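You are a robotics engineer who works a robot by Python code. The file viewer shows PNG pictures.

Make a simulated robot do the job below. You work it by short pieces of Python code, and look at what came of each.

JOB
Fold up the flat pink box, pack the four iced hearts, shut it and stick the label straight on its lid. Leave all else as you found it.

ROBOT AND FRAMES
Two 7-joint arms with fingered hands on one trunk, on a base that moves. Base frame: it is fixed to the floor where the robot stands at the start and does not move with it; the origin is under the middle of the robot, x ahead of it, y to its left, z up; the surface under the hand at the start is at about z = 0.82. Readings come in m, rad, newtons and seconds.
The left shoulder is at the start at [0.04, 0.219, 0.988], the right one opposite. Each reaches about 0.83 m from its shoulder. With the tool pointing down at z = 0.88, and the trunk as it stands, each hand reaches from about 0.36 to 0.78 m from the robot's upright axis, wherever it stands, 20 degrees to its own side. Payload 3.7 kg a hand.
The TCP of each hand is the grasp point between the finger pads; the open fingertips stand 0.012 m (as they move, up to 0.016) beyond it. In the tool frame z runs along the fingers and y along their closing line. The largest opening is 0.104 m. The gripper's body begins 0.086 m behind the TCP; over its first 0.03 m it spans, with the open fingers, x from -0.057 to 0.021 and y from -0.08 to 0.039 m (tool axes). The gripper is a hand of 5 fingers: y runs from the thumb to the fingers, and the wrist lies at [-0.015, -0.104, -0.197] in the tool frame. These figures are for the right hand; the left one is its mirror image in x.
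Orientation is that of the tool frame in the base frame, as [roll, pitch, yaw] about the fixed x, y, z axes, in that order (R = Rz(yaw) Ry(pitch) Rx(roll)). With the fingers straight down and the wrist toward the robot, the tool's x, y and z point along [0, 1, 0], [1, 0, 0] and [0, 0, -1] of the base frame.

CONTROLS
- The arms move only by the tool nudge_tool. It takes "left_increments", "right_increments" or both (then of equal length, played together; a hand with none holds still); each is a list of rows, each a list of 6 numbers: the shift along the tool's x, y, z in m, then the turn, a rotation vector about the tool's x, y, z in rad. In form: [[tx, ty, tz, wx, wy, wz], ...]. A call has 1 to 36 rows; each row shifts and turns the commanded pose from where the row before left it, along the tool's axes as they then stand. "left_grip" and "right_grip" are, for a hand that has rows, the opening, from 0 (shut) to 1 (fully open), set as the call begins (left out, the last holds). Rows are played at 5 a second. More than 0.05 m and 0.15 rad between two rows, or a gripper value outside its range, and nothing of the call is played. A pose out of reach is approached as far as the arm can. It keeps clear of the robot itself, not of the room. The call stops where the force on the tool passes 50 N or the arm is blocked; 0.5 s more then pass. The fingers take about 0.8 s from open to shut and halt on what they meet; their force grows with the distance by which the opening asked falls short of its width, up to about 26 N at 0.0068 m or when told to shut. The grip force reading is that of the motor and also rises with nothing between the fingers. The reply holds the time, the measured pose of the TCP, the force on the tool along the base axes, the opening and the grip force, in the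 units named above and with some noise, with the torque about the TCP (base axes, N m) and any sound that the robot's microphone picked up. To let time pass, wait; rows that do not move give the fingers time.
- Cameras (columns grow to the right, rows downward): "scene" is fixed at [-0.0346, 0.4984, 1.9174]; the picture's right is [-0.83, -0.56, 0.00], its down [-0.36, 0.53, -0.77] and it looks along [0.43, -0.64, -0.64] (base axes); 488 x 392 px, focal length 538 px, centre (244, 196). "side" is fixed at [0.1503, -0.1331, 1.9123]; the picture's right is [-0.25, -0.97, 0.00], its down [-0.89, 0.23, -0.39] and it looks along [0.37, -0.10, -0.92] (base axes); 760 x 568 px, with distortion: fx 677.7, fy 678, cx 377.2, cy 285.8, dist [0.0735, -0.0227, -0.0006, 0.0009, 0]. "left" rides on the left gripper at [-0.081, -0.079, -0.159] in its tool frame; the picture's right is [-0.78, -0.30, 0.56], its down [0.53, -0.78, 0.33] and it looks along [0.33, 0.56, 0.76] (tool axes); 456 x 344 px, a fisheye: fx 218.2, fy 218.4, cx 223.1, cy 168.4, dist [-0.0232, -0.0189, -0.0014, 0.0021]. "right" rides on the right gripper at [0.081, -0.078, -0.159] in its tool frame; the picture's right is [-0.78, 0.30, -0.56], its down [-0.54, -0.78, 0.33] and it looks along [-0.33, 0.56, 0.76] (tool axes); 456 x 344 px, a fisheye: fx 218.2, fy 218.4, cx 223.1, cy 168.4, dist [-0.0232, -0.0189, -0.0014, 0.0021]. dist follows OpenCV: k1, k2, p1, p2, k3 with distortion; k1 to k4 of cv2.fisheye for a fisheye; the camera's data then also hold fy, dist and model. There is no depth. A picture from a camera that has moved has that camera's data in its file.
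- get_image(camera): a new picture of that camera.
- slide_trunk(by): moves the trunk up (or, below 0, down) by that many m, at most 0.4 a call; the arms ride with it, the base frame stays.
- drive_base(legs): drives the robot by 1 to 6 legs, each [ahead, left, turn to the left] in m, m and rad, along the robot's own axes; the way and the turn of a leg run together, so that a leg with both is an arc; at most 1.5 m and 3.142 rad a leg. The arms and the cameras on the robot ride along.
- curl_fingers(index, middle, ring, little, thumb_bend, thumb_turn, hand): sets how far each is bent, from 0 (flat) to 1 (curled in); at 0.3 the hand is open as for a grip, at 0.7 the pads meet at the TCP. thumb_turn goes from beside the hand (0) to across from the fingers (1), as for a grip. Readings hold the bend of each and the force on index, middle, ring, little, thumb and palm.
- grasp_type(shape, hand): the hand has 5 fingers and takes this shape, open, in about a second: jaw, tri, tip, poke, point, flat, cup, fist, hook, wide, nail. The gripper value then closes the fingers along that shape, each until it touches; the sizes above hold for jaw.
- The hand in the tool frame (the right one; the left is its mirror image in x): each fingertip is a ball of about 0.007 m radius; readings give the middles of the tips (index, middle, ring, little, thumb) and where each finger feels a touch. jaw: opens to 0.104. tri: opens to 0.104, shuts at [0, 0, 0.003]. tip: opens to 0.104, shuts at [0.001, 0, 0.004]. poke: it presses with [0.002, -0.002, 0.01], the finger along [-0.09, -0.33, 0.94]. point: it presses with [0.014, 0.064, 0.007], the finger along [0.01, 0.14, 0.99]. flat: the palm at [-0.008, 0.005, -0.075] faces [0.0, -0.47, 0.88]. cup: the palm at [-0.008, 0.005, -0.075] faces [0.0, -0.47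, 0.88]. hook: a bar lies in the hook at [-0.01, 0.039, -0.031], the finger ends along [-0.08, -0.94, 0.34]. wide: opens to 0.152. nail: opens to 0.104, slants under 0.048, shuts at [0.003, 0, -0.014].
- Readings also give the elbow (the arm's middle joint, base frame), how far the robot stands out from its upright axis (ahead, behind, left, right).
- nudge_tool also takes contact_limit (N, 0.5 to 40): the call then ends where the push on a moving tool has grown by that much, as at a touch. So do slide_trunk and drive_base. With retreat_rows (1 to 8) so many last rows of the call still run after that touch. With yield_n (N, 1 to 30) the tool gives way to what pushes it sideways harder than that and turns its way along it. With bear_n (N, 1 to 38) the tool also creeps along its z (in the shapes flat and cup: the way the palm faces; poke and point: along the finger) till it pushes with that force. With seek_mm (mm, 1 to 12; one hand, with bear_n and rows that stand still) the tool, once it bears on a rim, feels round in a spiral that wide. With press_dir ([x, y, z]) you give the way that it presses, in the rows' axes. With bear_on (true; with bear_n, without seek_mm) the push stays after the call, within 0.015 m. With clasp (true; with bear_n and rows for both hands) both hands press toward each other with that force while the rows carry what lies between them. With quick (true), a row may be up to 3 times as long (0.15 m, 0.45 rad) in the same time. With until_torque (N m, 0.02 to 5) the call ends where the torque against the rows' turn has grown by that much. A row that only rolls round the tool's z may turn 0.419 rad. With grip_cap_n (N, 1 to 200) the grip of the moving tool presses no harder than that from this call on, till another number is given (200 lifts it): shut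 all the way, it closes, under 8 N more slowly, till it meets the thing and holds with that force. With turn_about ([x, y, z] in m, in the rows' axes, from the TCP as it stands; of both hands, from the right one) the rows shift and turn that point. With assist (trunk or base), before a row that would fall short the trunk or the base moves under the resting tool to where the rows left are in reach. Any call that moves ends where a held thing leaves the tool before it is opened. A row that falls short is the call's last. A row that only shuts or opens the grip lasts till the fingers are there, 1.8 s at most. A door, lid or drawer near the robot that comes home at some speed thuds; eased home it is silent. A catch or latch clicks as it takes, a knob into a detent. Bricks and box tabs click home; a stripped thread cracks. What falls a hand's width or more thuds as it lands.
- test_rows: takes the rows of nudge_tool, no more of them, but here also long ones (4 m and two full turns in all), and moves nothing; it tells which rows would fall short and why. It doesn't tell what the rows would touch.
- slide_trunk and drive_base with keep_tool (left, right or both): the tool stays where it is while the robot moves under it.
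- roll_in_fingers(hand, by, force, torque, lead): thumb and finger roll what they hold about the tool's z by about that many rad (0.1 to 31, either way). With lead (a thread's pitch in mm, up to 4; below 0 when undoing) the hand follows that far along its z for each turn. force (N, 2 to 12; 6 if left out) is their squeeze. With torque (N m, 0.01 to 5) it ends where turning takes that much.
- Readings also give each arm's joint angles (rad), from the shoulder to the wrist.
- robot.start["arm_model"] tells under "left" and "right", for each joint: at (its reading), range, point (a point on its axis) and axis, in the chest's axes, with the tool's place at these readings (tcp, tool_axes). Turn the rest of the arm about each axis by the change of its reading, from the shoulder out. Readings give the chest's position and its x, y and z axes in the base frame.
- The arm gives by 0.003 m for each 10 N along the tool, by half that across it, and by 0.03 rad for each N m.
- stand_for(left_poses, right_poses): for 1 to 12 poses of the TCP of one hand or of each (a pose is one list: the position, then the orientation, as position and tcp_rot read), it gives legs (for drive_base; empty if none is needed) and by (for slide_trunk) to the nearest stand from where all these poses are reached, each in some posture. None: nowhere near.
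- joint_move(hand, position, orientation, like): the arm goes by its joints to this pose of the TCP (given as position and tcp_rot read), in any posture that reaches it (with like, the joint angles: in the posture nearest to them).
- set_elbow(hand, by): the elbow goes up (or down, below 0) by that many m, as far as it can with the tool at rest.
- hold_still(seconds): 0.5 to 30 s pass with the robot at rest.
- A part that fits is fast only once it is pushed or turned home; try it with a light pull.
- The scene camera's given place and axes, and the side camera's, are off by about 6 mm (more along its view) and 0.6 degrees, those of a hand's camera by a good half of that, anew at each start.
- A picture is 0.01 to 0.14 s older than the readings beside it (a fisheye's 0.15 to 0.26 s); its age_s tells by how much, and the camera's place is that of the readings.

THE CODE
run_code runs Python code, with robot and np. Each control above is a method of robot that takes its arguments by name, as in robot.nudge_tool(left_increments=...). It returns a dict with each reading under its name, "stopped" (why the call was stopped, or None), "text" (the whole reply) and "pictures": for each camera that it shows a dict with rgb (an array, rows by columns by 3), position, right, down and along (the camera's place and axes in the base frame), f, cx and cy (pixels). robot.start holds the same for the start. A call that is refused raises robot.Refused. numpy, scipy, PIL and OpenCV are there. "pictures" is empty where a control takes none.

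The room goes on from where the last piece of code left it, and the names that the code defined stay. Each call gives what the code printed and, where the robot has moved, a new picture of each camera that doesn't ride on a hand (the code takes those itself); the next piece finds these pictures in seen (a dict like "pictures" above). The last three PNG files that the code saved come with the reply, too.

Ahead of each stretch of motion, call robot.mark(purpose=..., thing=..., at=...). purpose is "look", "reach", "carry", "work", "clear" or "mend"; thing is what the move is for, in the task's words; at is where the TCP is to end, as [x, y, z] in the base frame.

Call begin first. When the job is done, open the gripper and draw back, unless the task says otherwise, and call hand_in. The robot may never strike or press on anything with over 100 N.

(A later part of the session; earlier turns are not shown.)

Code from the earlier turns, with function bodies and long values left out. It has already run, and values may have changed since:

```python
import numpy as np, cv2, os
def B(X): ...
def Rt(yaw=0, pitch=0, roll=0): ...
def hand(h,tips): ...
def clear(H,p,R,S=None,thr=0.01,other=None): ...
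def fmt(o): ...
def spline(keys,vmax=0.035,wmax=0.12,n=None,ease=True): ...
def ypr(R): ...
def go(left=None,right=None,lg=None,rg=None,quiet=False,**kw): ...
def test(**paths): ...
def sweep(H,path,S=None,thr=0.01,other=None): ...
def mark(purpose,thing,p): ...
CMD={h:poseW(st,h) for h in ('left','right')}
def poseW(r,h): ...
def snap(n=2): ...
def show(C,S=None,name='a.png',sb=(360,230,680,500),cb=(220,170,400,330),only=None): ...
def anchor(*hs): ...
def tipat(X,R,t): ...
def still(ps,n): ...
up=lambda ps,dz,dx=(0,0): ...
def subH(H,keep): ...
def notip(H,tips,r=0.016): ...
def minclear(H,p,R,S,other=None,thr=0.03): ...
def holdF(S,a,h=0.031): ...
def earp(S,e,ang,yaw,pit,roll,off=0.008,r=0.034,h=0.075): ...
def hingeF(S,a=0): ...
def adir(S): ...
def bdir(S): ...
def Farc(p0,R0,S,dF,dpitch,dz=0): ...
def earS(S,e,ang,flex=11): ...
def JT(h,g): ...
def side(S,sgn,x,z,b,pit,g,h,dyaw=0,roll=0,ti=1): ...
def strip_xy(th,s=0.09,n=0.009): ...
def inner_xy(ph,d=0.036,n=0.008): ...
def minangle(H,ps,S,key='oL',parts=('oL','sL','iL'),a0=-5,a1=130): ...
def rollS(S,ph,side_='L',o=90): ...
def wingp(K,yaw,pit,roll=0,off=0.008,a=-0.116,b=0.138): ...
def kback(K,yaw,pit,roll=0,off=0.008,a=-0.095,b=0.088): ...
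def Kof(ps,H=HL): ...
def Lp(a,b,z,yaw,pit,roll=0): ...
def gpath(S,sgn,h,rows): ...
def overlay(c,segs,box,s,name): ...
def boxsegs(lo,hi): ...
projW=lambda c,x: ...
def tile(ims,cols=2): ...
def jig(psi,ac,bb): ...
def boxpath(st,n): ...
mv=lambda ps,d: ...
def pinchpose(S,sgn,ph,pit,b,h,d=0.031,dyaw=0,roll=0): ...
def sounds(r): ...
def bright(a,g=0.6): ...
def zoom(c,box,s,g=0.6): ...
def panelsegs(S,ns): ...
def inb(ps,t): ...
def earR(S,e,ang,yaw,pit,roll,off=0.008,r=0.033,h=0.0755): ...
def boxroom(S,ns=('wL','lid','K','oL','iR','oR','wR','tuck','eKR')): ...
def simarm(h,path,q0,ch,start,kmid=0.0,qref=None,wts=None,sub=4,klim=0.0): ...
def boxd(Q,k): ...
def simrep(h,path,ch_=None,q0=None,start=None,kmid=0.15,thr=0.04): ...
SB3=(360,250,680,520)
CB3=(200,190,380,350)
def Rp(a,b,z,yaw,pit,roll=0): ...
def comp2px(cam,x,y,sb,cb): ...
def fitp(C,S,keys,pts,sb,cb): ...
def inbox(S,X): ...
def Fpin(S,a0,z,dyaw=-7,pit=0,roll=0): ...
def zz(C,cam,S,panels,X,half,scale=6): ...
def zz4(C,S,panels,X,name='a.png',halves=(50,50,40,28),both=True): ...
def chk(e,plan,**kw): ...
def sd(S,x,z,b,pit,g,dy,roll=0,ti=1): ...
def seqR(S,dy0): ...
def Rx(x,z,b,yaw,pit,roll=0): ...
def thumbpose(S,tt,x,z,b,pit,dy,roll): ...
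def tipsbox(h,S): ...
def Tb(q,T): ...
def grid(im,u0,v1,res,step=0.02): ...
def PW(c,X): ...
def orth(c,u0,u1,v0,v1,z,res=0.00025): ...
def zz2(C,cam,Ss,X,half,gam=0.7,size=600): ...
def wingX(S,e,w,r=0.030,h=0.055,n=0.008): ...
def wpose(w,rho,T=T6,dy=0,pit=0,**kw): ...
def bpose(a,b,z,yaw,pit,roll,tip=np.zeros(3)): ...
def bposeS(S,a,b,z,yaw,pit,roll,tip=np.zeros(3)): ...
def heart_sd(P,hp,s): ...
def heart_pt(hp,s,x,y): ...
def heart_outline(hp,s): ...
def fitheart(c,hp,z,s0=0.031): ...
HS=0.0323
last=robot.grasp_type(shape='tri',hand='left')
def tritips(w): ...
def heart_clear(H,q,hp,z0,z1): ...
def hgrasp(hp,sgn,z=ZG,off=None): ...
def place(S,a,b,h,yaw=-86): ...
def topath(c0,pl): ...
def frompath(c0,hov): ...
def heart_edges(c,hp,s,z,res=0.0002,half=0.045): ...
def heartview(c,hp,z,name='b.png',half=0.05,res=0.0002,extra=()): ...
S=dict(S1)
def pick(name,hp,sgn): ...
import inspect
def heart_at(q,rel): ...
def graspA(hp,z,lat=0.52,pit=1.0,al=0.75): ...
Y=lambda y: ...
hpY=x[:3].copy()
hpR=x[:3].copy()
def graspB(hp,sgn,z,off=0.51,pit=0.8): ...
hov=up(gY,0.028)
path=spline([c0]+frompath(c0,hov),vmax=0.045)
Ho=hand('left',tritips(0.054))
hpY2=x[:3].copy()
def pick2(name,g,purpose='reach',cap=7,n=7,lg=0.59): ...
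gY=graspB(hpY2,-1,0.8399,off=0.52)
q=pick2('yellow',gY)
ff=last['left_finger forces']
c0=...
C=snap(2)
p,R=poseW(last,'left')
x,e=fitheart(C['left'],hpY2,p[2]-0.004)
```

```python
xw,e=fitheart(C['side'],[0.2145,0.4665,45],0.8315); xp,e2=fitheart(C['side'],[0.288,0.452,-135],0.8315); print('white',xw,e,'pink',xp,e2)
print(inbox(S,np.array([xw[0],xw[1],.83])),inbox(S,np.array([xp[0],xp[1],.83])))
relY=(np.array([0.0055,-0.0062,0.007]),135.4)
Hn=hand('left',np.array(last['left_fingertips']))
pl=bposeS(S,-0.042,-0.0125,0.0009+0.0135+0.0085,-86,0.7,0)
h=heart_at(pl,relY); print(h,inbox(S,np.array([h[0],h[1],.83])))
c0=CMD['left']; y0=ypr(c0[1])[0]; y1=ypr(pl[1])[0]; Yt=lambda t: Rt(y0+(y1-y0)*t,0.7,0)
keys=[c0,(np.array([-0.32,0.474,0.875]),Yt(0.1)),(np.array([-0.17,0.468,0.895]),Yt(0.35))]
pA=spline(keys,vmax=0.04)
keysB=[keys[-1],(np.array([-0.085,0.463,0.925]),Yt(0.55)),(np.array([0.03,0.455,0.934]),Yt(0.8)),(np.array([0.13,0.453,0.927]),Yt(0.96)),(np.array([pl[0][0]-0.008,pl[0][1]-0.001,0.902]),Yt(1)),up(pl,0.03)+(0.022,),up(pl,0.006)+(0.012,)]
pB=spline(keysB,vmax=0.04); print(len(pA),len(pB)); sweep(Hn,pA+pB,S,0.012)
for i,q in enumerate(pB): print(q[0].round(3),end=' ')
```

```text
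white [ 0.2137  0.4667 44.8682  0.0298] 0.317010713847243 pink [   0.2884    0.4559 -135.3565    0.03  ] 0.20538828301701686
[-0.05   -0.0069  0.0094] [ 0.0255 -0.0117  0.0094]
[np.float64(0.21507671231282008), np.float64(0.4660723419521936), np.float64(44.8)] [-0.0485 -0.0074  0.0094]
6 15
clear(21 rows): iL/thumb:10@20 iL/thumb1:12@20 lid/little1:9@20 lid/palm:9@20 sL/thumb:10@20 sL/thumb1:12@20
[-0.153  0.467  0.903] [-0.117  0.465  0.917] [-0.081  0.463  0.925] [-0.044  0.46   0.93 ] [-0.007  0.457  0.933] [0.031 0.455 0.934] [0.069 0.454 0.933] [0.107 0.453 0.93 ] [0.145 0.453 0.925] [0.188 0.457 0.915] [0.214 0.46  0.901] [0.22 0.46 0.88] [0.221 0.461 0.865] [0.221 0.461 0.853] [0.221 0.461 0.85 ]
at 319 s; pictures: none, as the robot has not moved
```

```python
pl=bposeS(S,-0.043,-0.012,0.0009+0.0135+0.0085,-86,0.7,0)
keysB[-3:]=[(np.array([pl[0][0]-0.008,pl[0][1]-0.001,0.902]),Yt(1)),up(pl,0.03)+(0.022,),up(pl,0.006)+(0.012,)]
pB=spline(keysB,vmax=0.04)
mark('carry','yellow iced heart',pl[0])
t0=np.array(last['left_fingertips'])[[0,1,4]]
r=go(left=pA,lg=0.0,quiet=True)
d=np.abs(np.array(last['left_fingertips'])[[0,1,4]]-t0).max(); print('creep',d,last['left_finger forces'])
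if r['stopped'] is None and d<0.0012:
    r=go(left=pB,lg=0.0,quiet=True); print(last['left_fingertips'],last['left_finger forces'])
    if r['stopped'] is None and last['left_finger forces'][4]>2:
        r=go(left=spline([CMD['left'],up(pl,-0.004)],n=4,ease=False),contact_limit=1.8)
        print(last['left_fingertips'],last['left_finger forces'])
C=snap(2); show(C,S,'a.png',SB3,CB3)
```

```text
t=321.6 stopped=None
  left p [-0.1701  0.4673  0.8959] ypr [-51.9   1.2   0.1] dcmd [-0.1 -0.7  0.9] F [ 0.7  0.3 -0.6] w 0.0419 ff [2.5, 4.1, 0.0, 0.1, 6.4, 0.0] elb [-0.495  0.229  1.14 ] m0.32 sw96
  > left_touch: [[-0.0073, 0.0198, 0.0043], [0.0073, 0.0217, 0.0058], -, -, [-0.0006, -0.0283, 0.0049]] | left joints allow a turn about the tool's z of: [3.316, -2.443] | stops so far: 1
creep 0.0 [2.5, 4.1, 0.0, 0.1, 6.4, 0.0]
t=325.7 stopped=None
  left p [0.2197 0.4585 0.8521] ypr [-90.7   1.   -0.3] dcmd [-0.5 -2.6  2.6] F [ 0.3 -0.1  0.1] w 0.0403 ff [2.7, 4.0, 0.0, 0.1, 6.3, 0.0] elb [-0.18   0.41   1.065] m0.71 sw78
  > left_touch: [[-0.0056, 0.021, 0.0055], [0.0069, 0.0232, 0.0056], -, -, [0.0014, -0.0267, 0.005]] | left joints allow a turn about the tool's z of: [1.222, -2.618] | stops so far: 1
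[[-0.0085, 0.0249, 0.0041], [0.0092, 0.0279, 0.0036], [0.0244, -0.0048, -0.0664], [0.0375, -0.0056, -0.0691], [0.0016, -0.0319, 0.003]] [2.7, 4.0, 0.0, 0.1, 6.3, 0.0]
t=327.3 stopped=stopped in row 4 (left hand): the force on the tool changed by as much as was asked; the commanded pose now lies on the row's line, as far along as the tool got
  left p [0.2205 0.4577 0.8455] ypr [-90.8   0.9  -0.2] dcmd [ 0.4 -3.4  6. ] F [0.  0.6 1.1] w 0.0401 ff [2.8, 4.0, 0.0, 0.0, 6.6, 0.0] elb [-0.178  0.409  1.056] m0.71 sw78
  right p [0.4144 0.3634 0.9476] ypr [ 4.9 -0.1 -5.3] dcmd [-0.6 -1.6 -2.4] F [-0.2  0.3  0.4] w 0.0591 ff [0.1, 0.0, 0.0, 0.0, 0.0, 0.0] elb [0.477 0.022 0.982] m0.48 sw47
  > left_touch: [[-0.0053, 0.0202, 0.0058], [0.0073, 0.0237, 0.0057], -, -, [0.0, -0.027, 0.0054]] | left joints allow a turn about the tool's z of: [1.047, -2.618] | stops so far: 1 | stopped in row 4 (left hand): the force on the tool changed by as much as was asked; the commanded pose now lies on the row's line, as far along as the tool got
[[-0.0085, 0.0249, 0.0041], [0.0084, 0.0265, 0.004], [0.0244, -0.0048, -0.0664], [0.0375, -0.0056, -0.0691], [0.0009, -0.0325, 0.0033]] [2.8, 4.0, 0.0, 0.0, 6.6, 0.0]
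at 327 s; pictures: scene, side, a.png
```

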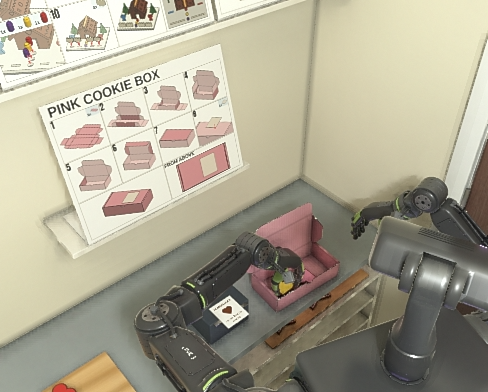

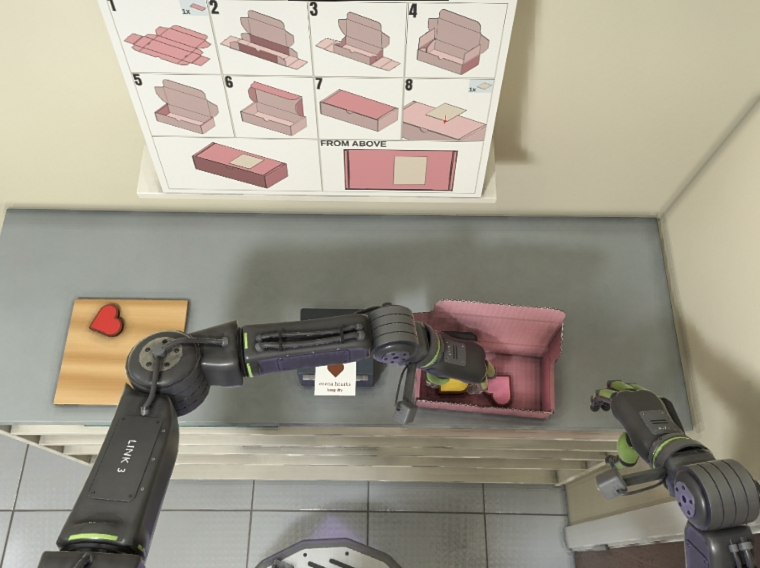

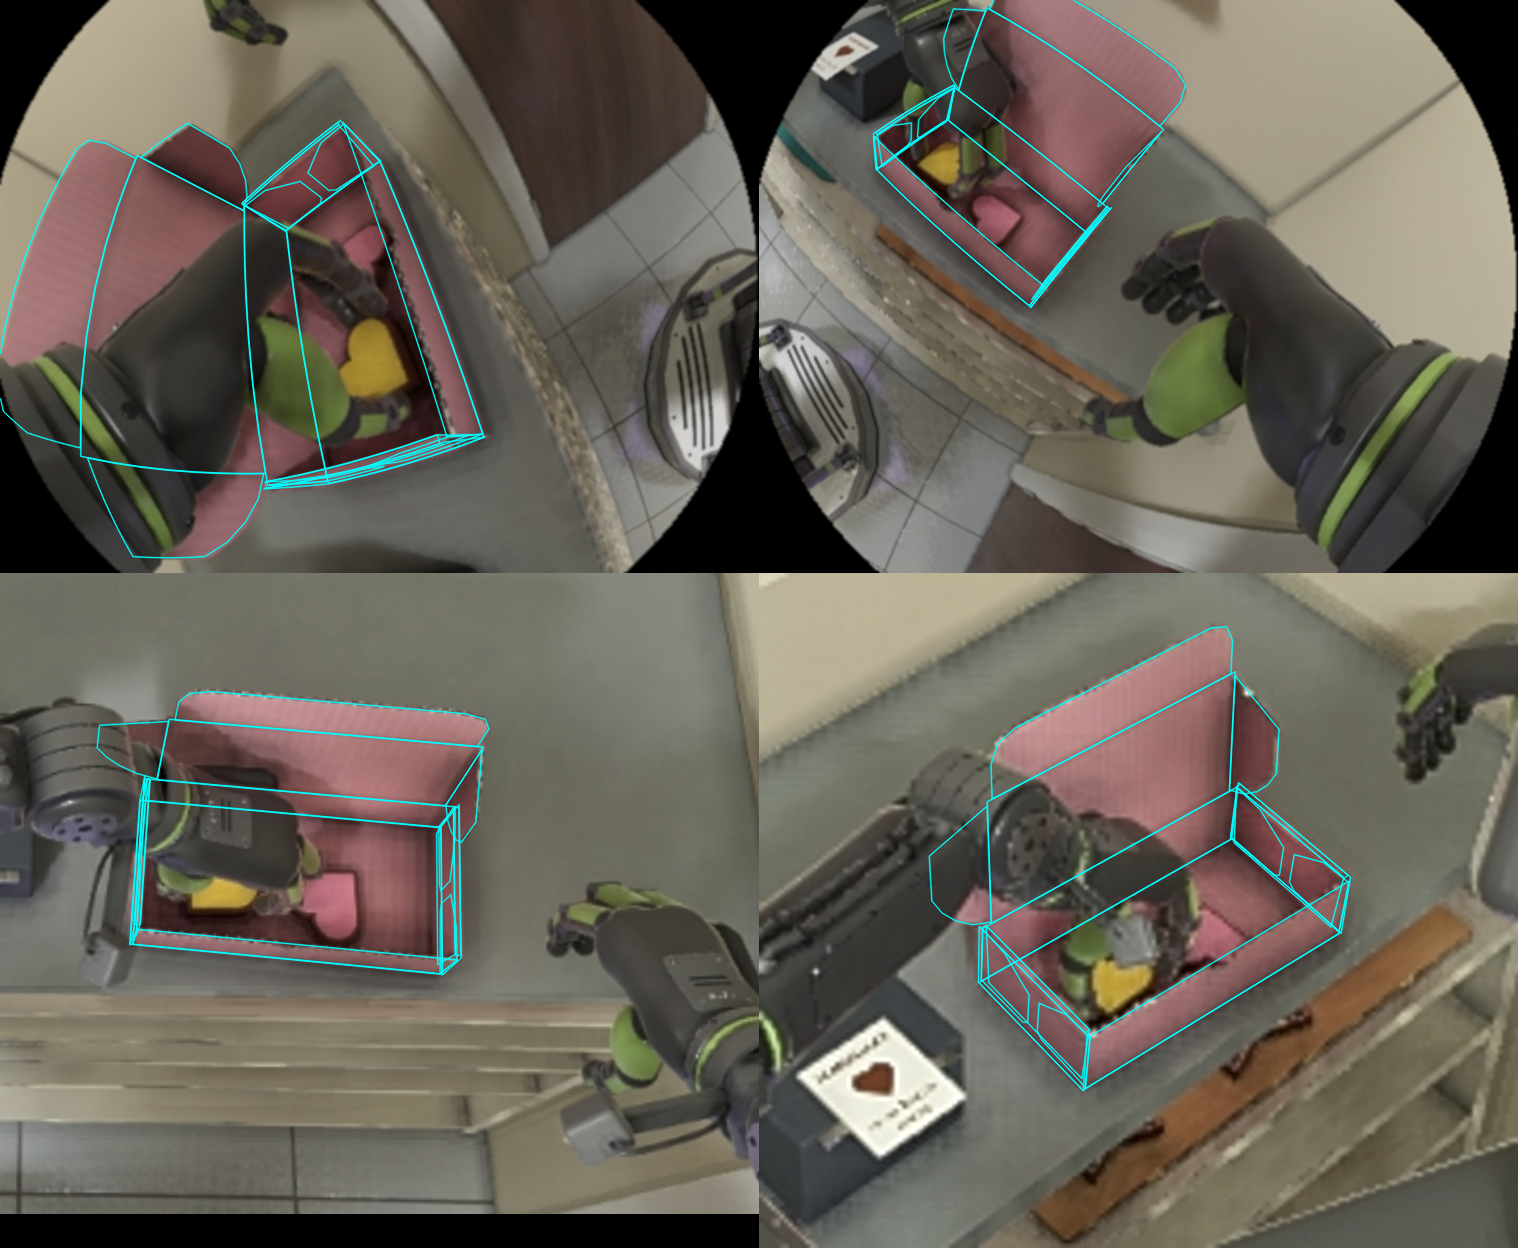

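```python
anchor('left'); p,R=poseW(last,'left'); c0=(p,CMD['left'][1])
hpR=np.array([-0.352,0.5625,23.5])
gR=graspB(hpR,+1,0.8399); hov=up(gR,0.028)
path=spline([c0]+frompath(c0,hov),vmax=0.045); print(len(path))
sweep(Ho,path,S,0.010); test(left=path)
mark('clear','yellow iced heart',up(c0,0.05)[0])
r=go(left=[c0]*2,lg=0.52,quiet=True)
print(last['left_fingertips'],last['left_finger forces'])
if max(last['left_finger forces'])<0.8:
    mark('reach','red iced heart',gR[0])
    r=go(left=path,lg=0.52)
    C=snap(2)
    x,e=fitheart(C['left'],hpR,0.8378); print(x,e); hpR2=x[:3].copy()
    heartview(C['left'],x[:3],0.8378,'b.png')
    show(C,S,'a.png',SB3,CB3)
```

```text
18
clear(18 rows): iL/thumb:9@0 sL/thumb:9@0
test: every row is in reach
left fingertips at the last pose, as now bent (base frame): [[0.655, 0.181, 0.862], [0.666, 0.194, 0.862], [0.65, 0.227, 0.931], [0.657, 0.237, 0.935], [0.613, 0.222, 0.862]]
t=328.8 stopped=None
  left p [0.2203 0.458  0.8452] ypr [-90.7   1.   -0.2] dcmd [-0.2  0.4 -0.3] F [1.1 0.2 0.2] w 0.0546 ff [0.1, 0.0, 0.0, 0.1, 0.1, 0.0] elb [-0.182  0.41   1.053] m0.71 sw78
  > left joints allow a turn about the tool's z of: [1.047, -2.618] | stops so far: 1
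[[-0.0086, 0.0338, 0.004], [0.008, 0.0335, 0.0039], [0.0247, -0.0068, -0.0567], [0.0354, -0.0079, -0.0627], [-0.0011, -0.0356, 0.0021]] [0.1, 0.0, 0.0, 0.1, 0.1, 0.0]
t=333.5 stopped=None
  left p [-0.3557  0.5706  0.865 ] ypr [-21.7   0.8  -0. ] dcmd [-0.4  3.6 -2.9] F [0.1 0.3 0. ] w 0.0546 ff [0.0, 0.1, 0.0, 0.0, 0.0, 0.1] elb [-0.503  0.208  1.154] m0.80 sw104
  right p [0.4116 0.3635 0.9496] ypr [ 4.9 -0.1 -5.2] dcmd [-3.4 -1.5 -0.4] F [ 0.5  0.1 -0.4] w 0.0591 ff [0.0, 0.0, 0.0, 0.1, 0.0, 0.0] elb [0.477 0.022 0.982] m0.48 sw47
  > left joints allow a turn about the tool's z of: [2.793, -2.967] | stops so far: 1
[-0.3519  0.5609 24.2519  0.0284] 0.30729231448175554
at 333 s; pictures: scene, side, b.png, a.png
```

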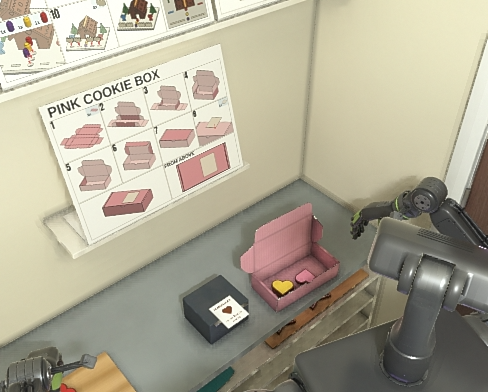

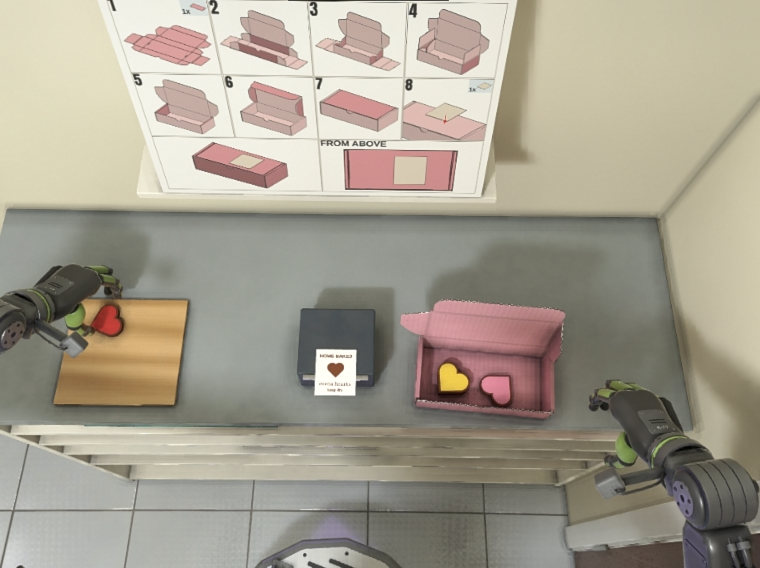

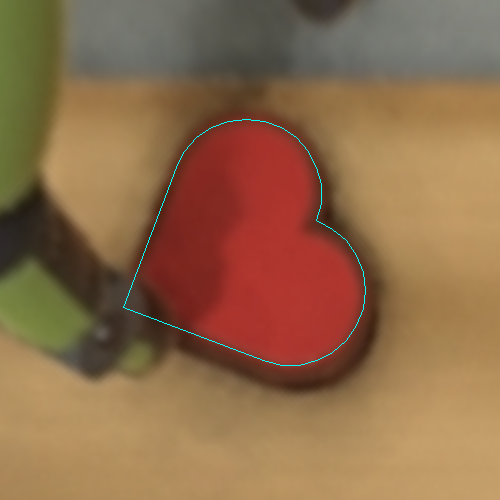

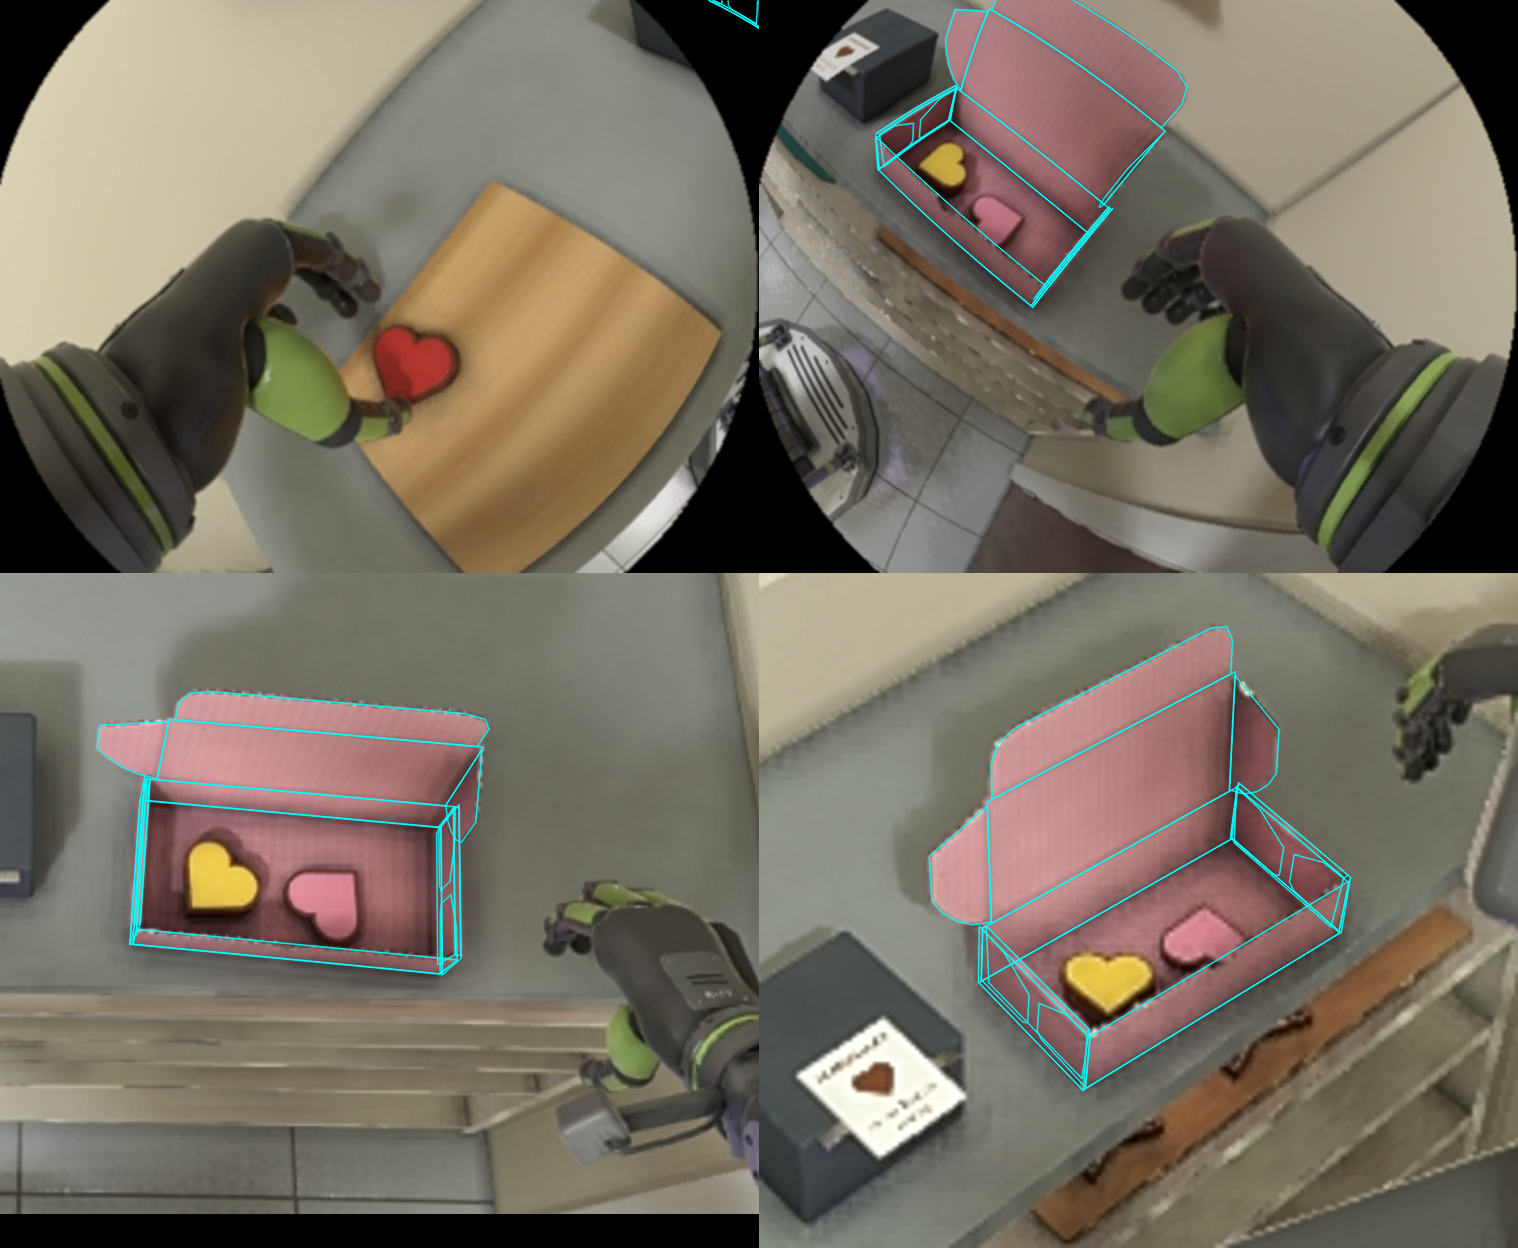

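```python
gR=graspB(hpR2,+1,0.8399,off=0.50,pit=0.9)
q=pick2('red',gR)
ff=last['left_finger forces']
if q is not None and ff[4]>4 and min(ff[:2])>1.5:
    anchor('left'); c0=CMD['left']
    mark('carry','red iced heart',[0.292,0.459,0.845])
    r=go(left=spline([c0,up(c0,0.016)],n=3),lg=0.0); print(last['left_fingertips'],last['left_finger forces'])
C=snap(2); p,R=poseW(last,'left')
x,e=fitheart(C['left'],hpR2,p[2]-0.004); print(x,e,R.T@(np.array([x[0],x[1],p[2]-0.007])-p),x[2]-ypr(R)[0])
relR=(R.T@(np.array([x[0],x[1],p[2]-0.007])-p),x[2]-ypr(R)[0])
heartview(C['left'],x[:3],p[2]-0.004,'b.png')
```

```text
t=334.7 stopped=None
  left p [-0.3562  0.5652  0.8445] ypr [-20.8   1.1   0.2] dcmd [-0.6 -0.3  0.6] F [-0.9  0.2 -0.4] w 0.0617 ff [0.1, 0.1, 0.1, 0.0, 0.0, 0.0] elb [-0.502  0.211  1.157] m0.79 sw107
  > left joints allow a turn about the tool's z of: [0.0, 0.0] | stops so far: 1
t=336.0 stopped=stopped in row 3 (left hand): the force on the tool changed by as much as was asked; the commanded pose now lies on the row's line, as far along as the tool got
  left p [-0.3556  0.5642  0.8406] ypr [-20.9   1.    0.2] dcmd [-0.  -1.4  3.7] F [0.5 0.7 0.7] w 0.0618 ff [0.0, 0.1, 0.0, 0.1, 1.0, 0.0] elb [-0.503  0.208  1.155] m0.80 sw108
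  > left_touch: [-, -, -, -, [-0.0043, -0.0429, 0.0122]] | left joints allow a turn about the tool's z of: [0.0, 0.0] | stops so far: 1 | stopped in row 3 (left hand): the force on the tool changed by as much as was asked; the commanded pose now lies on the row's line, as far along as the tool got
touch [-0.3556  0.5642  0.8406] [0.0, 0.1, 0.0, 0.1, 1.0, 0.0] [0.5, -0.7, 0.7]
t=337.9 stopped=None
  left p [-0.3549  0.5651  0.8402] ypr [-20.4   0.9  -0. ] dcmd [ 0.7 -0.5 -0.4] F [ 0.2 -0.   3. ] w 0.0416 ff [3.1, 4.1, 0.1, 0.0, 8.5, 0.0] elb [-0.504  0.214  1.155] m0.80 sw108
  right p [0.4117 0.3632 0.9497] ypr [ 4.9 -0.1 -5.2] dcmd [-3.3 -1.8 -0.3] F [ 0.3 -0.4 -0.5] w 0.0591 ff [0.0, 0.0, 0.0, 0.1, 0.1, 0.0] elb [0.479 0.021 0.984] m0.48 sw47
  > left_touch: [[-0.0066, 0.0186, 0.0042], [0.0069, 0.0216, 0.0046], -, -, [-0.0003, -0.0286, 0.0053]] | left joints allow a turn about the tool's z of: [0.0, 0.0] | stops so far: 1
[[-0.0092, 0.0232, 0.0046], [0.0084, 0.0266, 0.0041], [0.0247, -0.0071, -0.0616], [0.0365, -0.0085, -0.0664], [-0.0002, -0.0342, 0.0028]] [3.1, 4.1, 0.1, 0.0, 8.5, 0.0]
t=338.9 stopped=None
  left p [-0.3555  0.5658  0.8546] ypr [-20.5   0.9  -0. ] dcmd [-0.6  0.8 -0.7] F [-0.   0.8 -0.3] w 0.0413 ff [2.6, 3.5, 0.1, 0.0, 6.4, 0.1] elb [-0.505  0.207  1.155] m0.78 sw106
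  right p [0.4115 0.3635 0.9497] ypr [ 4.9 -0.1 -5.2] dcmd [-3.5 -1.5 -0.3] F [-0.1 -0.8 -0.4] w 0.0591 ff [0.0, 0.0, 0.1, 0.1, 0.0, 0.0] elb [0.479 0.021 0.984] m0.48 sw47
  > left_touch: [[-0.0058, 0.0188, 0.0045], [0.0069, 0.022, 0.0039], -, -, [-0.0001, -0.0281, 0.0035]] | left joints allow a turn about the tool's z of: [0.0, 0.0] | stops so far: 1
[[-0.0092, 0.0232, 0.0046], [0.0084, 0.0266, 0.0041], [0.0251, -0.0035, -0.0664], [0.0365, -0.0062, -0.0707], [-0.0002, -0.0342, 0.0028]] [2.6, 3.5, 0.1, 0.0, 6.4, 0.1]
[-0.354   0.5585 25.2497  0.0276] 0.3173086744706378 [-0.004  -0.0064  0.0069] 45.78629216389051
at 339 s; pictures: scene, side, b.png
```

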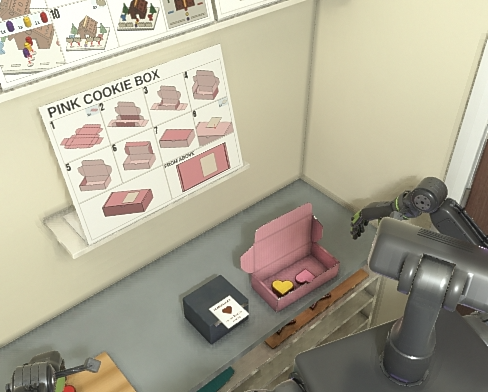

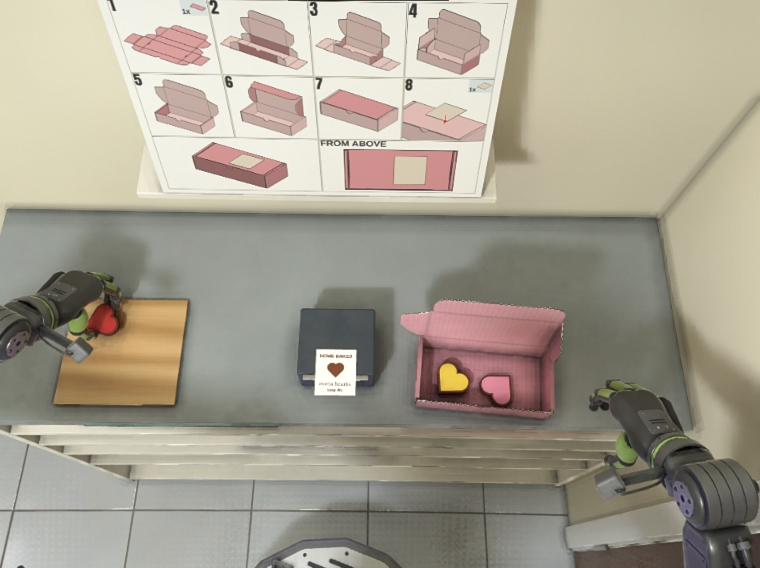

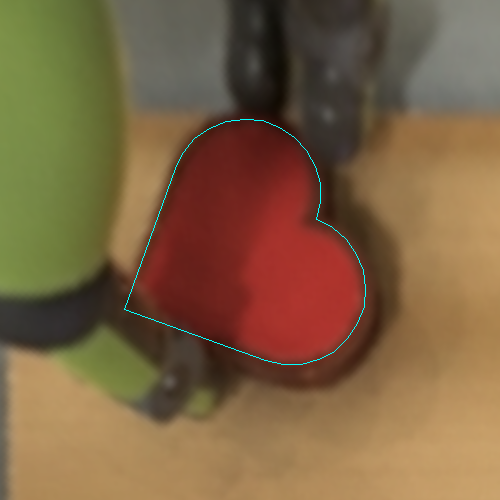

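```python
Hn=hand('left',np.array(last['left_fingertips']))
pl=bposeS(S,0.0305,-0.0075,0.0009+0.0135+0.0095,-86,0.7,0)
c0=CMD['left']; y0=ypr(c0[1])[0]; y1=ypr(pl[1])[0]; Yt=lambda t: Rt(y0+(y1-y0)*t,0.7,0)
keys=[c0,(np.array([-0.315,0.553,0.875]),Yt(0.1)),(np.array([-0.18,0.505,0.897]),Yt(0.35)),(np.array([-0.085,0.478,0.926]),Yt(0.55)),(np.array([0.03,0.460,0.934]),Yt(0.8)),(np.array([0.15,0.453,0.927]),Yt(0.96)),(np.array([pl[0][0]-0.014,pl[0][1]-0.001,0.902]),Yt(1)),up(pl,0.03)+(0.022,),up(pl,0.005)+(0.012,)]
path=spline(keys,vmax=0.046); print(len(path)); sweep(Hn,path+[pl],S,0.012); print(fmt(clear(Ho,*pl,S,0.01)))
h=heart_at(pl,relR); print(inbox(S,np.array([h[0],h[1],.83])))
print(max(np.linalg.norm(path[i+1][0]-path[i][0]) for i in range(len(path)-1)))
test(left=path)
```

```text
21
clear(22 rows): base/index:12@21 iR/middle:7@21 iR/middle1:7@21 lid/little:12@21 lid/little1:4@21 lid/palm:4@21 oR/middle:11@21 oR/middle1:11@21 sR/middle:8@21 sR/middle1:8@21 tuck/little1:8@16 tuck/palm:9@16 tuck/wrist:7@21 wR/middle:6@17 wR/middle1:6@17
iR/middle:3 iR/middle1:3 lid/little1:4 lid/palm:4 oR/middle:7 oR/middle1:7 sR/middle:3 sR/middle1:3 tuck/wrist:7
[ 0.0244 -0.0119  0.0094]
0.04926641230426852
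test: every row is in reach
left fingertips at the last pose, as now bent (base frame): [[0.359, -0.418, 0.845], [0.375, -0.427, 0.845], [0.399, -0.4, 0.915], [0.412, -0.401, 0.918], [0.383, -0.366, 0.845]]
at 339 s; pictures: scene, side
```

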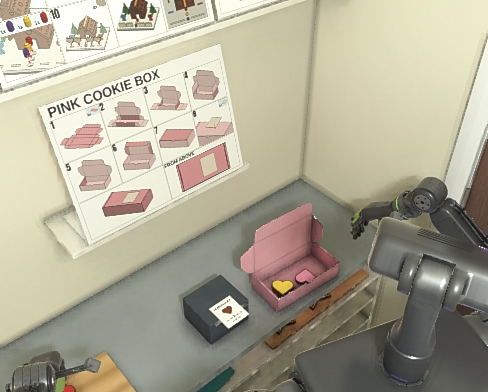

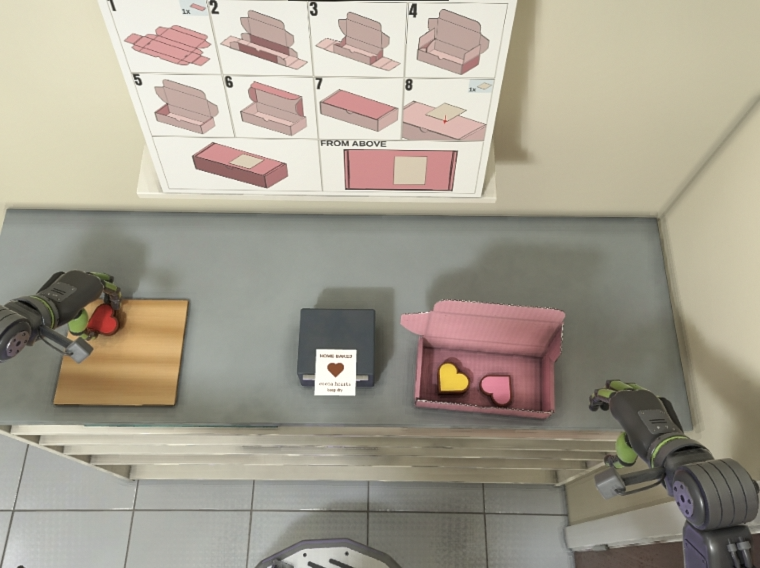

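```python
mark('carry','red iced heart',pl[0])
r=go(left=path,lg=0.0,quiet=True); print(last['left_fingertips'],last['left_finger forces'])
if r['stopped'] is None and last['left_finger forces'][4]>2:
    r=go(left=spline([CMD['left'],up(pl,-0.004)],n=3,ease=False),contact_limit=1.8)
    print(last['left_fingertips'],last['left_finger forces'])
C=snap(2); show(C,S,'a.png',SB3,CB3)
```

```text
t=344.1 stopped=None
  left p [0.2929 0.4605 0.8484] ypr [-90.4   0.5   0.1] dcmd [-0.9  0.8 -1.1] F [0.4 0.2 0.4] w 0.0401 ff [2.0, 3.8, 0.0, 0.0, 5.7, 0.0] elb [-0.103  0.389  1.051] m0.46 sw71
  > left_touch: [[-0.0061, 0.0187, 0.0064], [0.0072, 0.0222, 0.0063], -, -, [0.0009, -0.0278, 0.0052]] | left joints allow a turn about the tool's z of: [0.524, -1.92] | stops so far: 1
[[-0.0092, 0.0232, 0.0046], [0.0081, 0.025, 0.0038], [0.0251, -0.0035, -0.0664], [0.0365, -0.0062, -0.0707], [0.0007, -0.033, 0.003]] [2.0, 3.8, 0.0, 0.0, 5.7, 0.0]
t=345.3 stopped=stopped in row 3 (left hand): the force on the tool changed by as much as was asked; the commanded pose now lies on the row's line, as far along as the tool got
  left p [0.2924 0.4606 0.8442] ypr [-90.4   0.5   0.1] dcmd [-1.4  0.9  3.7] F [ 1.  -0.6  0.9] w 0.0407 ff [2.7, 3.6, 0.1, 0.0, 6.0, 0.0] elb [-0.102  0.389  1.046] m0.45 sw71
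  right p [0.4146 0.3635 0.9471] ypr [ 4.9 -0.1 -5.3] dcmd [-0.4 -1.5 -2.9] F [ 0.3  0.6 -0.4] w 0.0591 ff [0.0, 0.0, 0.1, 0.0, 0.0, 0.1] elb [0.478 0.021 0.985] m0.48 sw47
  > left_touch: [[-0.0064, 0.0186, 0.006], [0.0069, 0.0221, 0.0067], -, -, [-0.0005, -0.028, 0.0051]] | left joints allow a turn about the tool's z of: [0.524, -1.92] | stops so far: 1 | stopped in row 3 (left hand): the force on the tool changed by as much as was asked; the commanded pose now lies on the row's line, as far along as the tool got
[[-0.0092, 0.0232, 0.0046], [0.0082, 0.0259, 0.002], [0.0251, -0.0035, -0.0664], [0.0365, -0.0062, -0.0707], [-0.0003, -0.0329, 0.0034]] [2.7, 3.6, 0.1, 0.0, 6.0, 0.0]
at 345 s; pictures: scene, side, a.png
```

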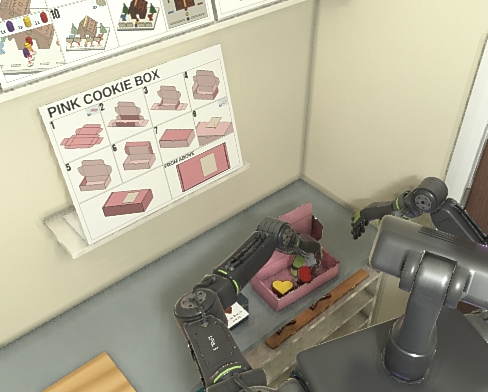

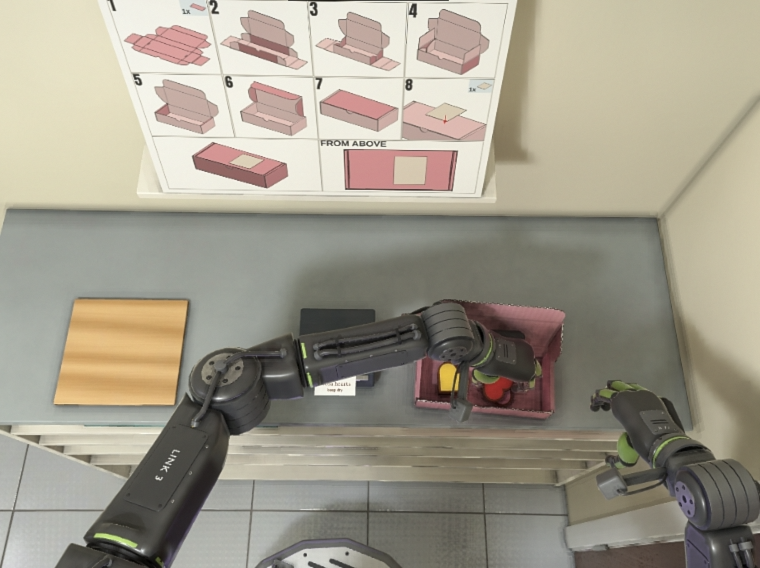

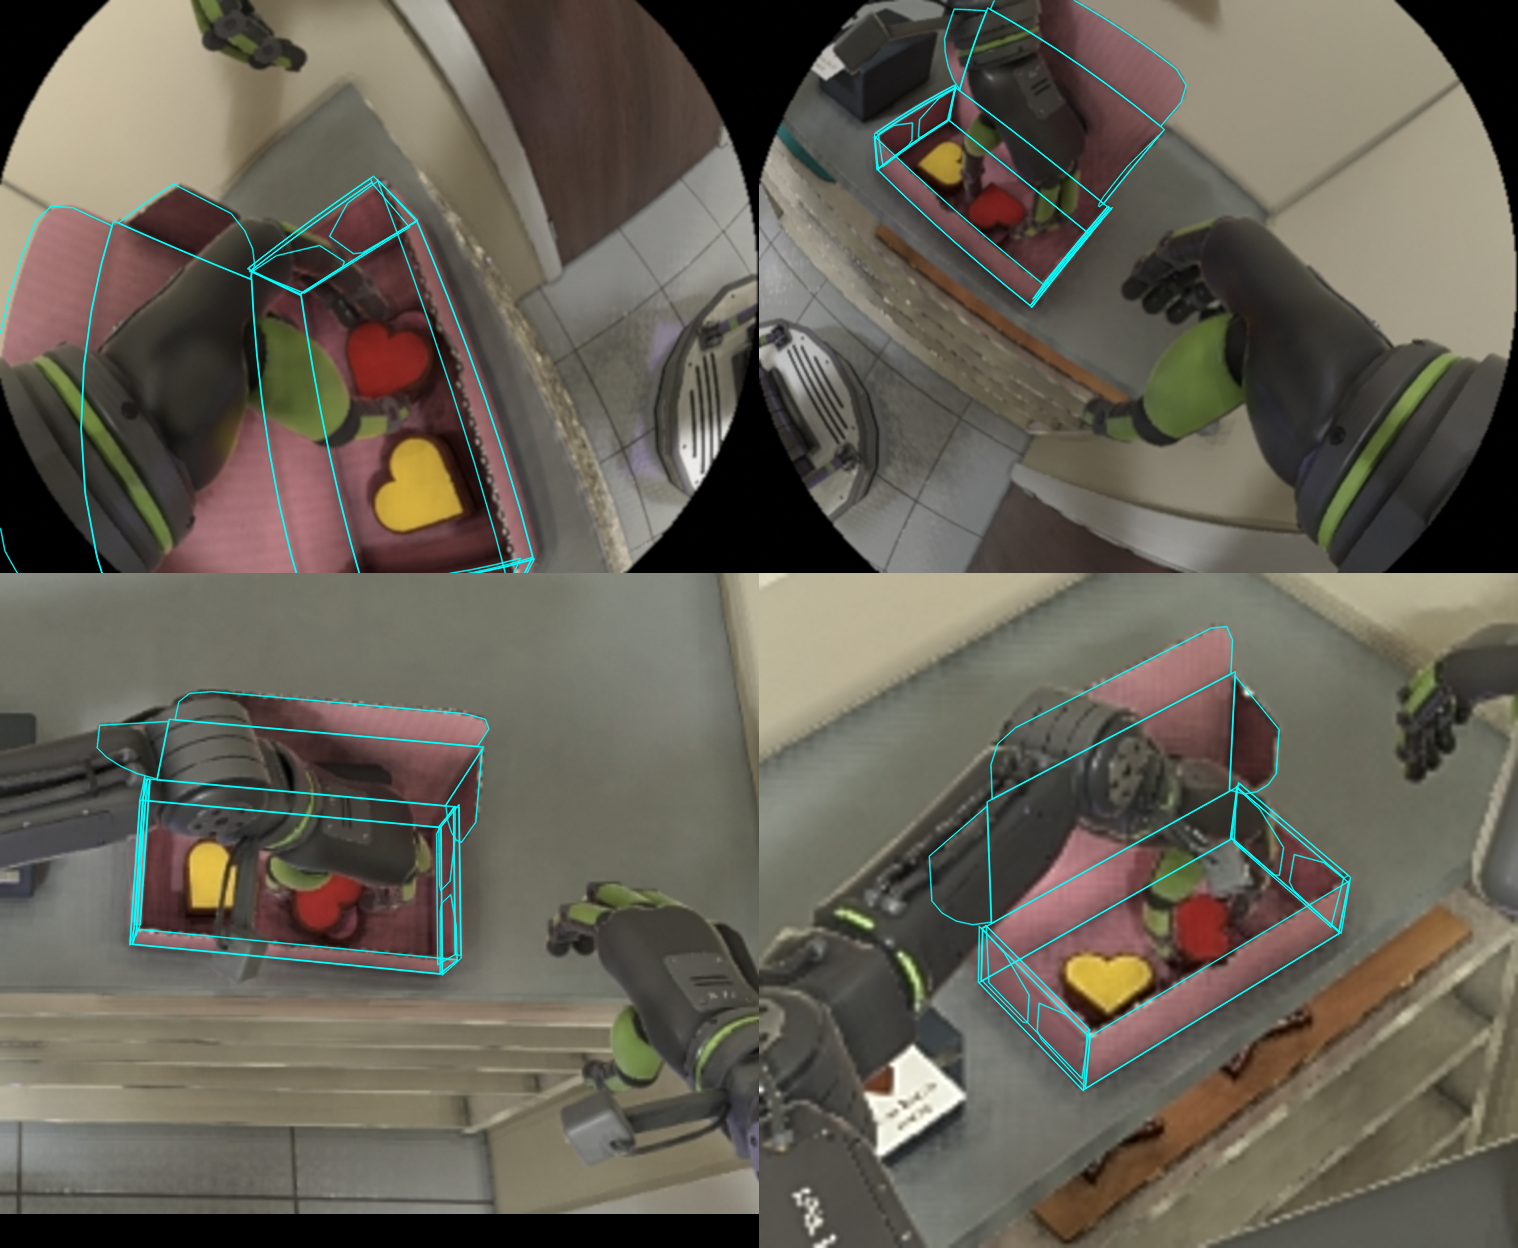

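```python
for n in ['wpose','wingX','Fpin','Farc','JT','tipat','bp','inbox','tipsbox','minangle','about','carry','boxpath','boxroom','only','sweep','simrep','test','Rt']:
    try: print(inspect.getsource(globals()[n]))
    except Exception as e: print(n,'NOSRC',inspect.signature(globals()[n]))
print(JT('left',0.6)); print(JT('right',0.0)); print(JT('right',0.3)); print(last['right_fingertips'])
```

```text
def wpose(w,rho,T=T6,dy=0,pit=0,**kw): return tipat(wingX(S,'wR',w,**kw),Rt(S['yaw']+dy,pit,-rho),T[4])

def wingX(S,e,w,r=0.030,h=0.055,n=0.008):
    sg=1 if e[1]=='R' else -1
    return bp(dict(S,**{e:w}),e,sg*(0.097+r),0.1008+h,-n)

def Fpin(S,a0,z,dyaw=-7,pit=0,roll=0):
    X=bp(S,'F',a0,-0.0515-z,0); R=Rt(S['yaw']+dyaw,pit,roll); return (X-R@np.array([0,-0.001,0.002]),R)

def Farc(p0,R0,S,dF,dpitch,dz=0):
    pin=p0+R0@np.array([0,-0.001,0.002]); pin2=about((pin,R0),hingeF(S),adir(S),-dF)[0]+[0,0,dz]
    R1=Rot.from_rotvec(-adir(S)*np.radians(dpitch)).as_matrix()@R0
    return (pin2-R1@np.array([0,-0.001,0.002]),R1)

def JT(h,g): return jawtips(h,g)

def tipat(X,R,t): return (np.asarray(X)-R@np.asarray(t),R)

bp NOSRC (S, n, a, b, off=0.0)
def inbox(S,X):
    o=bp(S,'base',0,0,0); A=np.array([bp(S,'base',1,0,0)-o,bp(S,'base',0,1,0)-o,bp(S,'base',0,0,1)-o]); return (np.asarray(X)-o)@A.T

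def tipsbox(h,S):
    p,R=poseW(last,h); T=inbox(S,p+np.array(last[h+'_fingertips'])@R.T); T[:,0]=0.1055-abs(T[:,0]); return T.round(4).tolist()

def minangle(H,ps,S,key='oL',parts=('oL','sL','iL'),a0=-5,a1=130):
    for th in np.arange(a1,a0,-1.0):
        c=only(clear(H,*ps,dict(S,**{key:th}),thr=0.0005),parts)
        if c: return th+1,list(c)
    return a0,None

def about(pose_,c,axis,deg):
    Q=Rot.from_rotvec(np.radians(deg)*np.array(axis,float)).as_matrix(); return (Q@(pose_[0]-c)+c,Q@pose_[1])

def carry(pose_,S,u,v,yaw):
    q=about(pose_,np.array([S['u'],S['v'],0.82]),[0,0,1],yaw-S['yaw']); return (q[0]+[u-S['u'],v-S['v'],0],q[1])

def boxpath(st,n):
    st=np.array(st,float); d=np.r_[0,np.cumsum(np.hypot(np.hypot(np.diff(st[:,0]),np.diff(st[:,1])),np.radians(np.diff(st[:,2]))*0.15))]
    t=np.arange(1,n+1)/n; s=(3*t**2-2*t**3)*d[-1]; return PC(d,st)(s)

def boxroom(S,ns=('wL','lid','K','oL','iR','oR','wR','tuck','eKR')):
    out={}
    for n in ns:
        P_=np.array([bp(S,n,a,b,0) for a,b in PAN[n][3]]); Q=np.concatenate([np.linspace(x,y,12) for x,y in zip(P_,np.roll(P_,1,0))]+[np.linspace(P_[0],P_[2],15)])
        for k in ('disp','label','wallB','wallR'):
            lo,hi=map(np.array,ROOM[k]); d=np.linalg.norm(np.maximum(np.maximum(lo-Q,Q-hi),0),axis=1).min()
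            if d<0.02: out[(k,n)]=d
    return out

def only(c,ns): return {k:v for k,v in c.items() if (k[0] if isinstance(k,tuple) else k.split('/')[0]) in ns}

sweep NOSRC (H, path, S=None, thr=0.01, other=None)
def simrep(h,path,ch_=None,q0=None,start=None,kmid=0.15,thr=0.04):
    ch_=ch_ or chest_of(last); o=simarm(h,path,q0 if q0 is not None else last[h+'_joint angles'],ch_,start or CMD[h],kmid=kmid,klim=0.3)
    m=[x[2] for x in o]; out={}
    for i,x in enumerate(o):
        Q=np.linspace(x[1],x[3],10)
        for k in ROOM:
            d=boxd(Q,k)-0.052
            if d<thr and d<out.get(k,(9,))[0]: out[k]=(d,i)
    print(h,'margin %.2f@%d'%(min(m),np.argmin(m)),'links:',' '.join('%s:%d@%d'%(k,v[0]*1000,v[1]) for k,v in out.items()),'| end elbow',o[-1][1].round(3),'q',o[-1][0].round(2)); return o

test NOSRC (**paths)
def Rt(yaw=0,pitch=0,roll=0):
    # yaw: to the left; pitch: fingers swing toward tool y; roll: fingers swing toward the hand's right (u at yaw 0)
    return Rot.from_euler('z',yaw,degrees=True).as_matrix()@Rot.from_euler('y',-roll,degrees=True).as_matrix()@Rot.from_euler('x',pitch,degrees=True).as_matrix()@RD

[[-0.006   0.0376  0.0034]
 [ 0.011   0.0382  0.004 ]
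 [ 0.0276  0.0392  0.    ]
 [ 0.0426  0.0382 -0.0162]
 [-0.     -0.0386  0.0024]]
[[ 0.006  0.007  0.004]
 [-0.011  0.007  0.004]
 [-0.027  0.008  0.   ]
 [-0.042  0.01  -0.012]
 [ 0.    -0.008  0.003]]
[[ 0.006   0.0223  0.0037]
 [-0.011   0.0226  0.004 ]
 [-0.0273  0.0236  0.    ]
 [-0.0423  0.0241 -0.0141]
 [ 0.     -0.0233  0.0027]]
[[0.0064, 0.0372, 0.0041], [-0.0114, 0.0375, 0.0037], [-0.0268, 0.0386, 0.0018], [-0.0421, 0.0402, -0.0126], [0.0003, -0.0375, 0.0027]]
at 345 s; pictures: none, as the robot has not moved
```

```python
TL=np.array([[-0.0086,0.0338,0.004],[0.008,0.0335,0.0039],[0.0247,-0.0068,-0.0567],[0.0354,-0.0079,-0.0627],[-0.0011,-0.0356,0.0025]])
HL=hand('left',TL)
def wposeL(w,rho,dy=0,pit=0,**kw):
    kw={**dict(r=0.029,h=0.052),**kw}
    return tipat(wingX(S,'wL',w,**kw),Rt(S['yaw']+dy,pit,rho),TL[4])
rho=lambda w: 42+14*np.clip(w,0,180)/180
for w in (0,30,60,90,120,150,180):
    q=wposeL(w,rho(w)); print(w,q[0].round(3),inbox(S,q[0]+q[1]@TL[4]).round(3),fmt(clear(HL,*q,dict(S,wL=w),0.02)))
HRc=hand('right',JT('right',0.0)); HRo=hand('right',JT('right',0.22))
for a0 in (0.022,0.03):
  for z in (0.031,0.034):
    g=Fpin(S,a0,z,dyaw=7); print(a0,z,g[0].round(4),fmt(clear(HRo,*g,S,0.012)), heart_clear(HRo,g,[0.288,0.456,-45],0.8215,0.8425))
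    print('   vs left',fmt(clear(HL,*wposeL(180,56),None,0.06,other=(HRc,*g))))
```

```text
0 [0.144 0.578 0.922] [-0.126  0.062  0.101] wL/thumb:-7 wL/thumb1:5
30 [0.142 0.562 0.923] [-0.126  0.047  0.102] wL/thumb:0 wL/thumb1:11
60 [0.149 0.548 0.924] [-0.118  0.033  0.103] wL/thumb:0
90 [0.162 0.539 0.925] [-0.105  0.025  0.103] wL/thumb:0
120 [0.177 0.538 0.924] [-0.089  0.025  0.103] wL/thumb:0
150 [0.191 0.544 0.924] [-0.076  0.033  0.103] lid/thumb:14 wL/thumb:0
180 [0.2   0.557 0.923] [-0.068  0.046  0.102] lid/thumb:0 lid/thumb1:9 tuck/thumb1:16 wL/thumb:0 wL/thumb1:9
0.022 0.031 [0.2817 0.4167 0.8536] F/index:11 F/thumb:10 (np.float64(8.937707424217563e-05), np.str_('middle'))
   vs left disp/flange:53 disp/little:46 disp/little1:36 disp/palm:33 disp/ring:58 disp/ring1:55 label/flange:53 label/palm:53
0.022 0.034 [0.2817 0.4166 0.8566] F/index:11 F/thumb:10 (np.float64(0.0030883490491688875), np.str_('middle'))
   vs left disp/flange:53 disp/little:46 disp/little1:36 disp/palm:33 disp/ring:58 disp/ring1:55 label/flange:53 label/palm:53
0.03 0.031 [0.2897 0.4161 0.8536] F/index:11 F/thumb:10 (np.float64(0.0003093770742421736), np.str_('index'))
   vs left disp/flange:53 disp/little:46 disp/little1:36 disp/palm:33 disp/ring:58 disp/ring1:55 label/flange:53 label/palm:53
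0.03 0.034 [0.2897 0.416  0.8566] F/index:11 F/thumb:10 (np.float64(0.0033083490491688855), np.str_('index'))
   vs left disp/flange:53 disp/little:46 disp/little1:36 disp/palm:33 disp/ring:58 disp/ring1:55 label/flange:53 label/palm:53
at 345 s; pictures: none, as the robot has not moved
```

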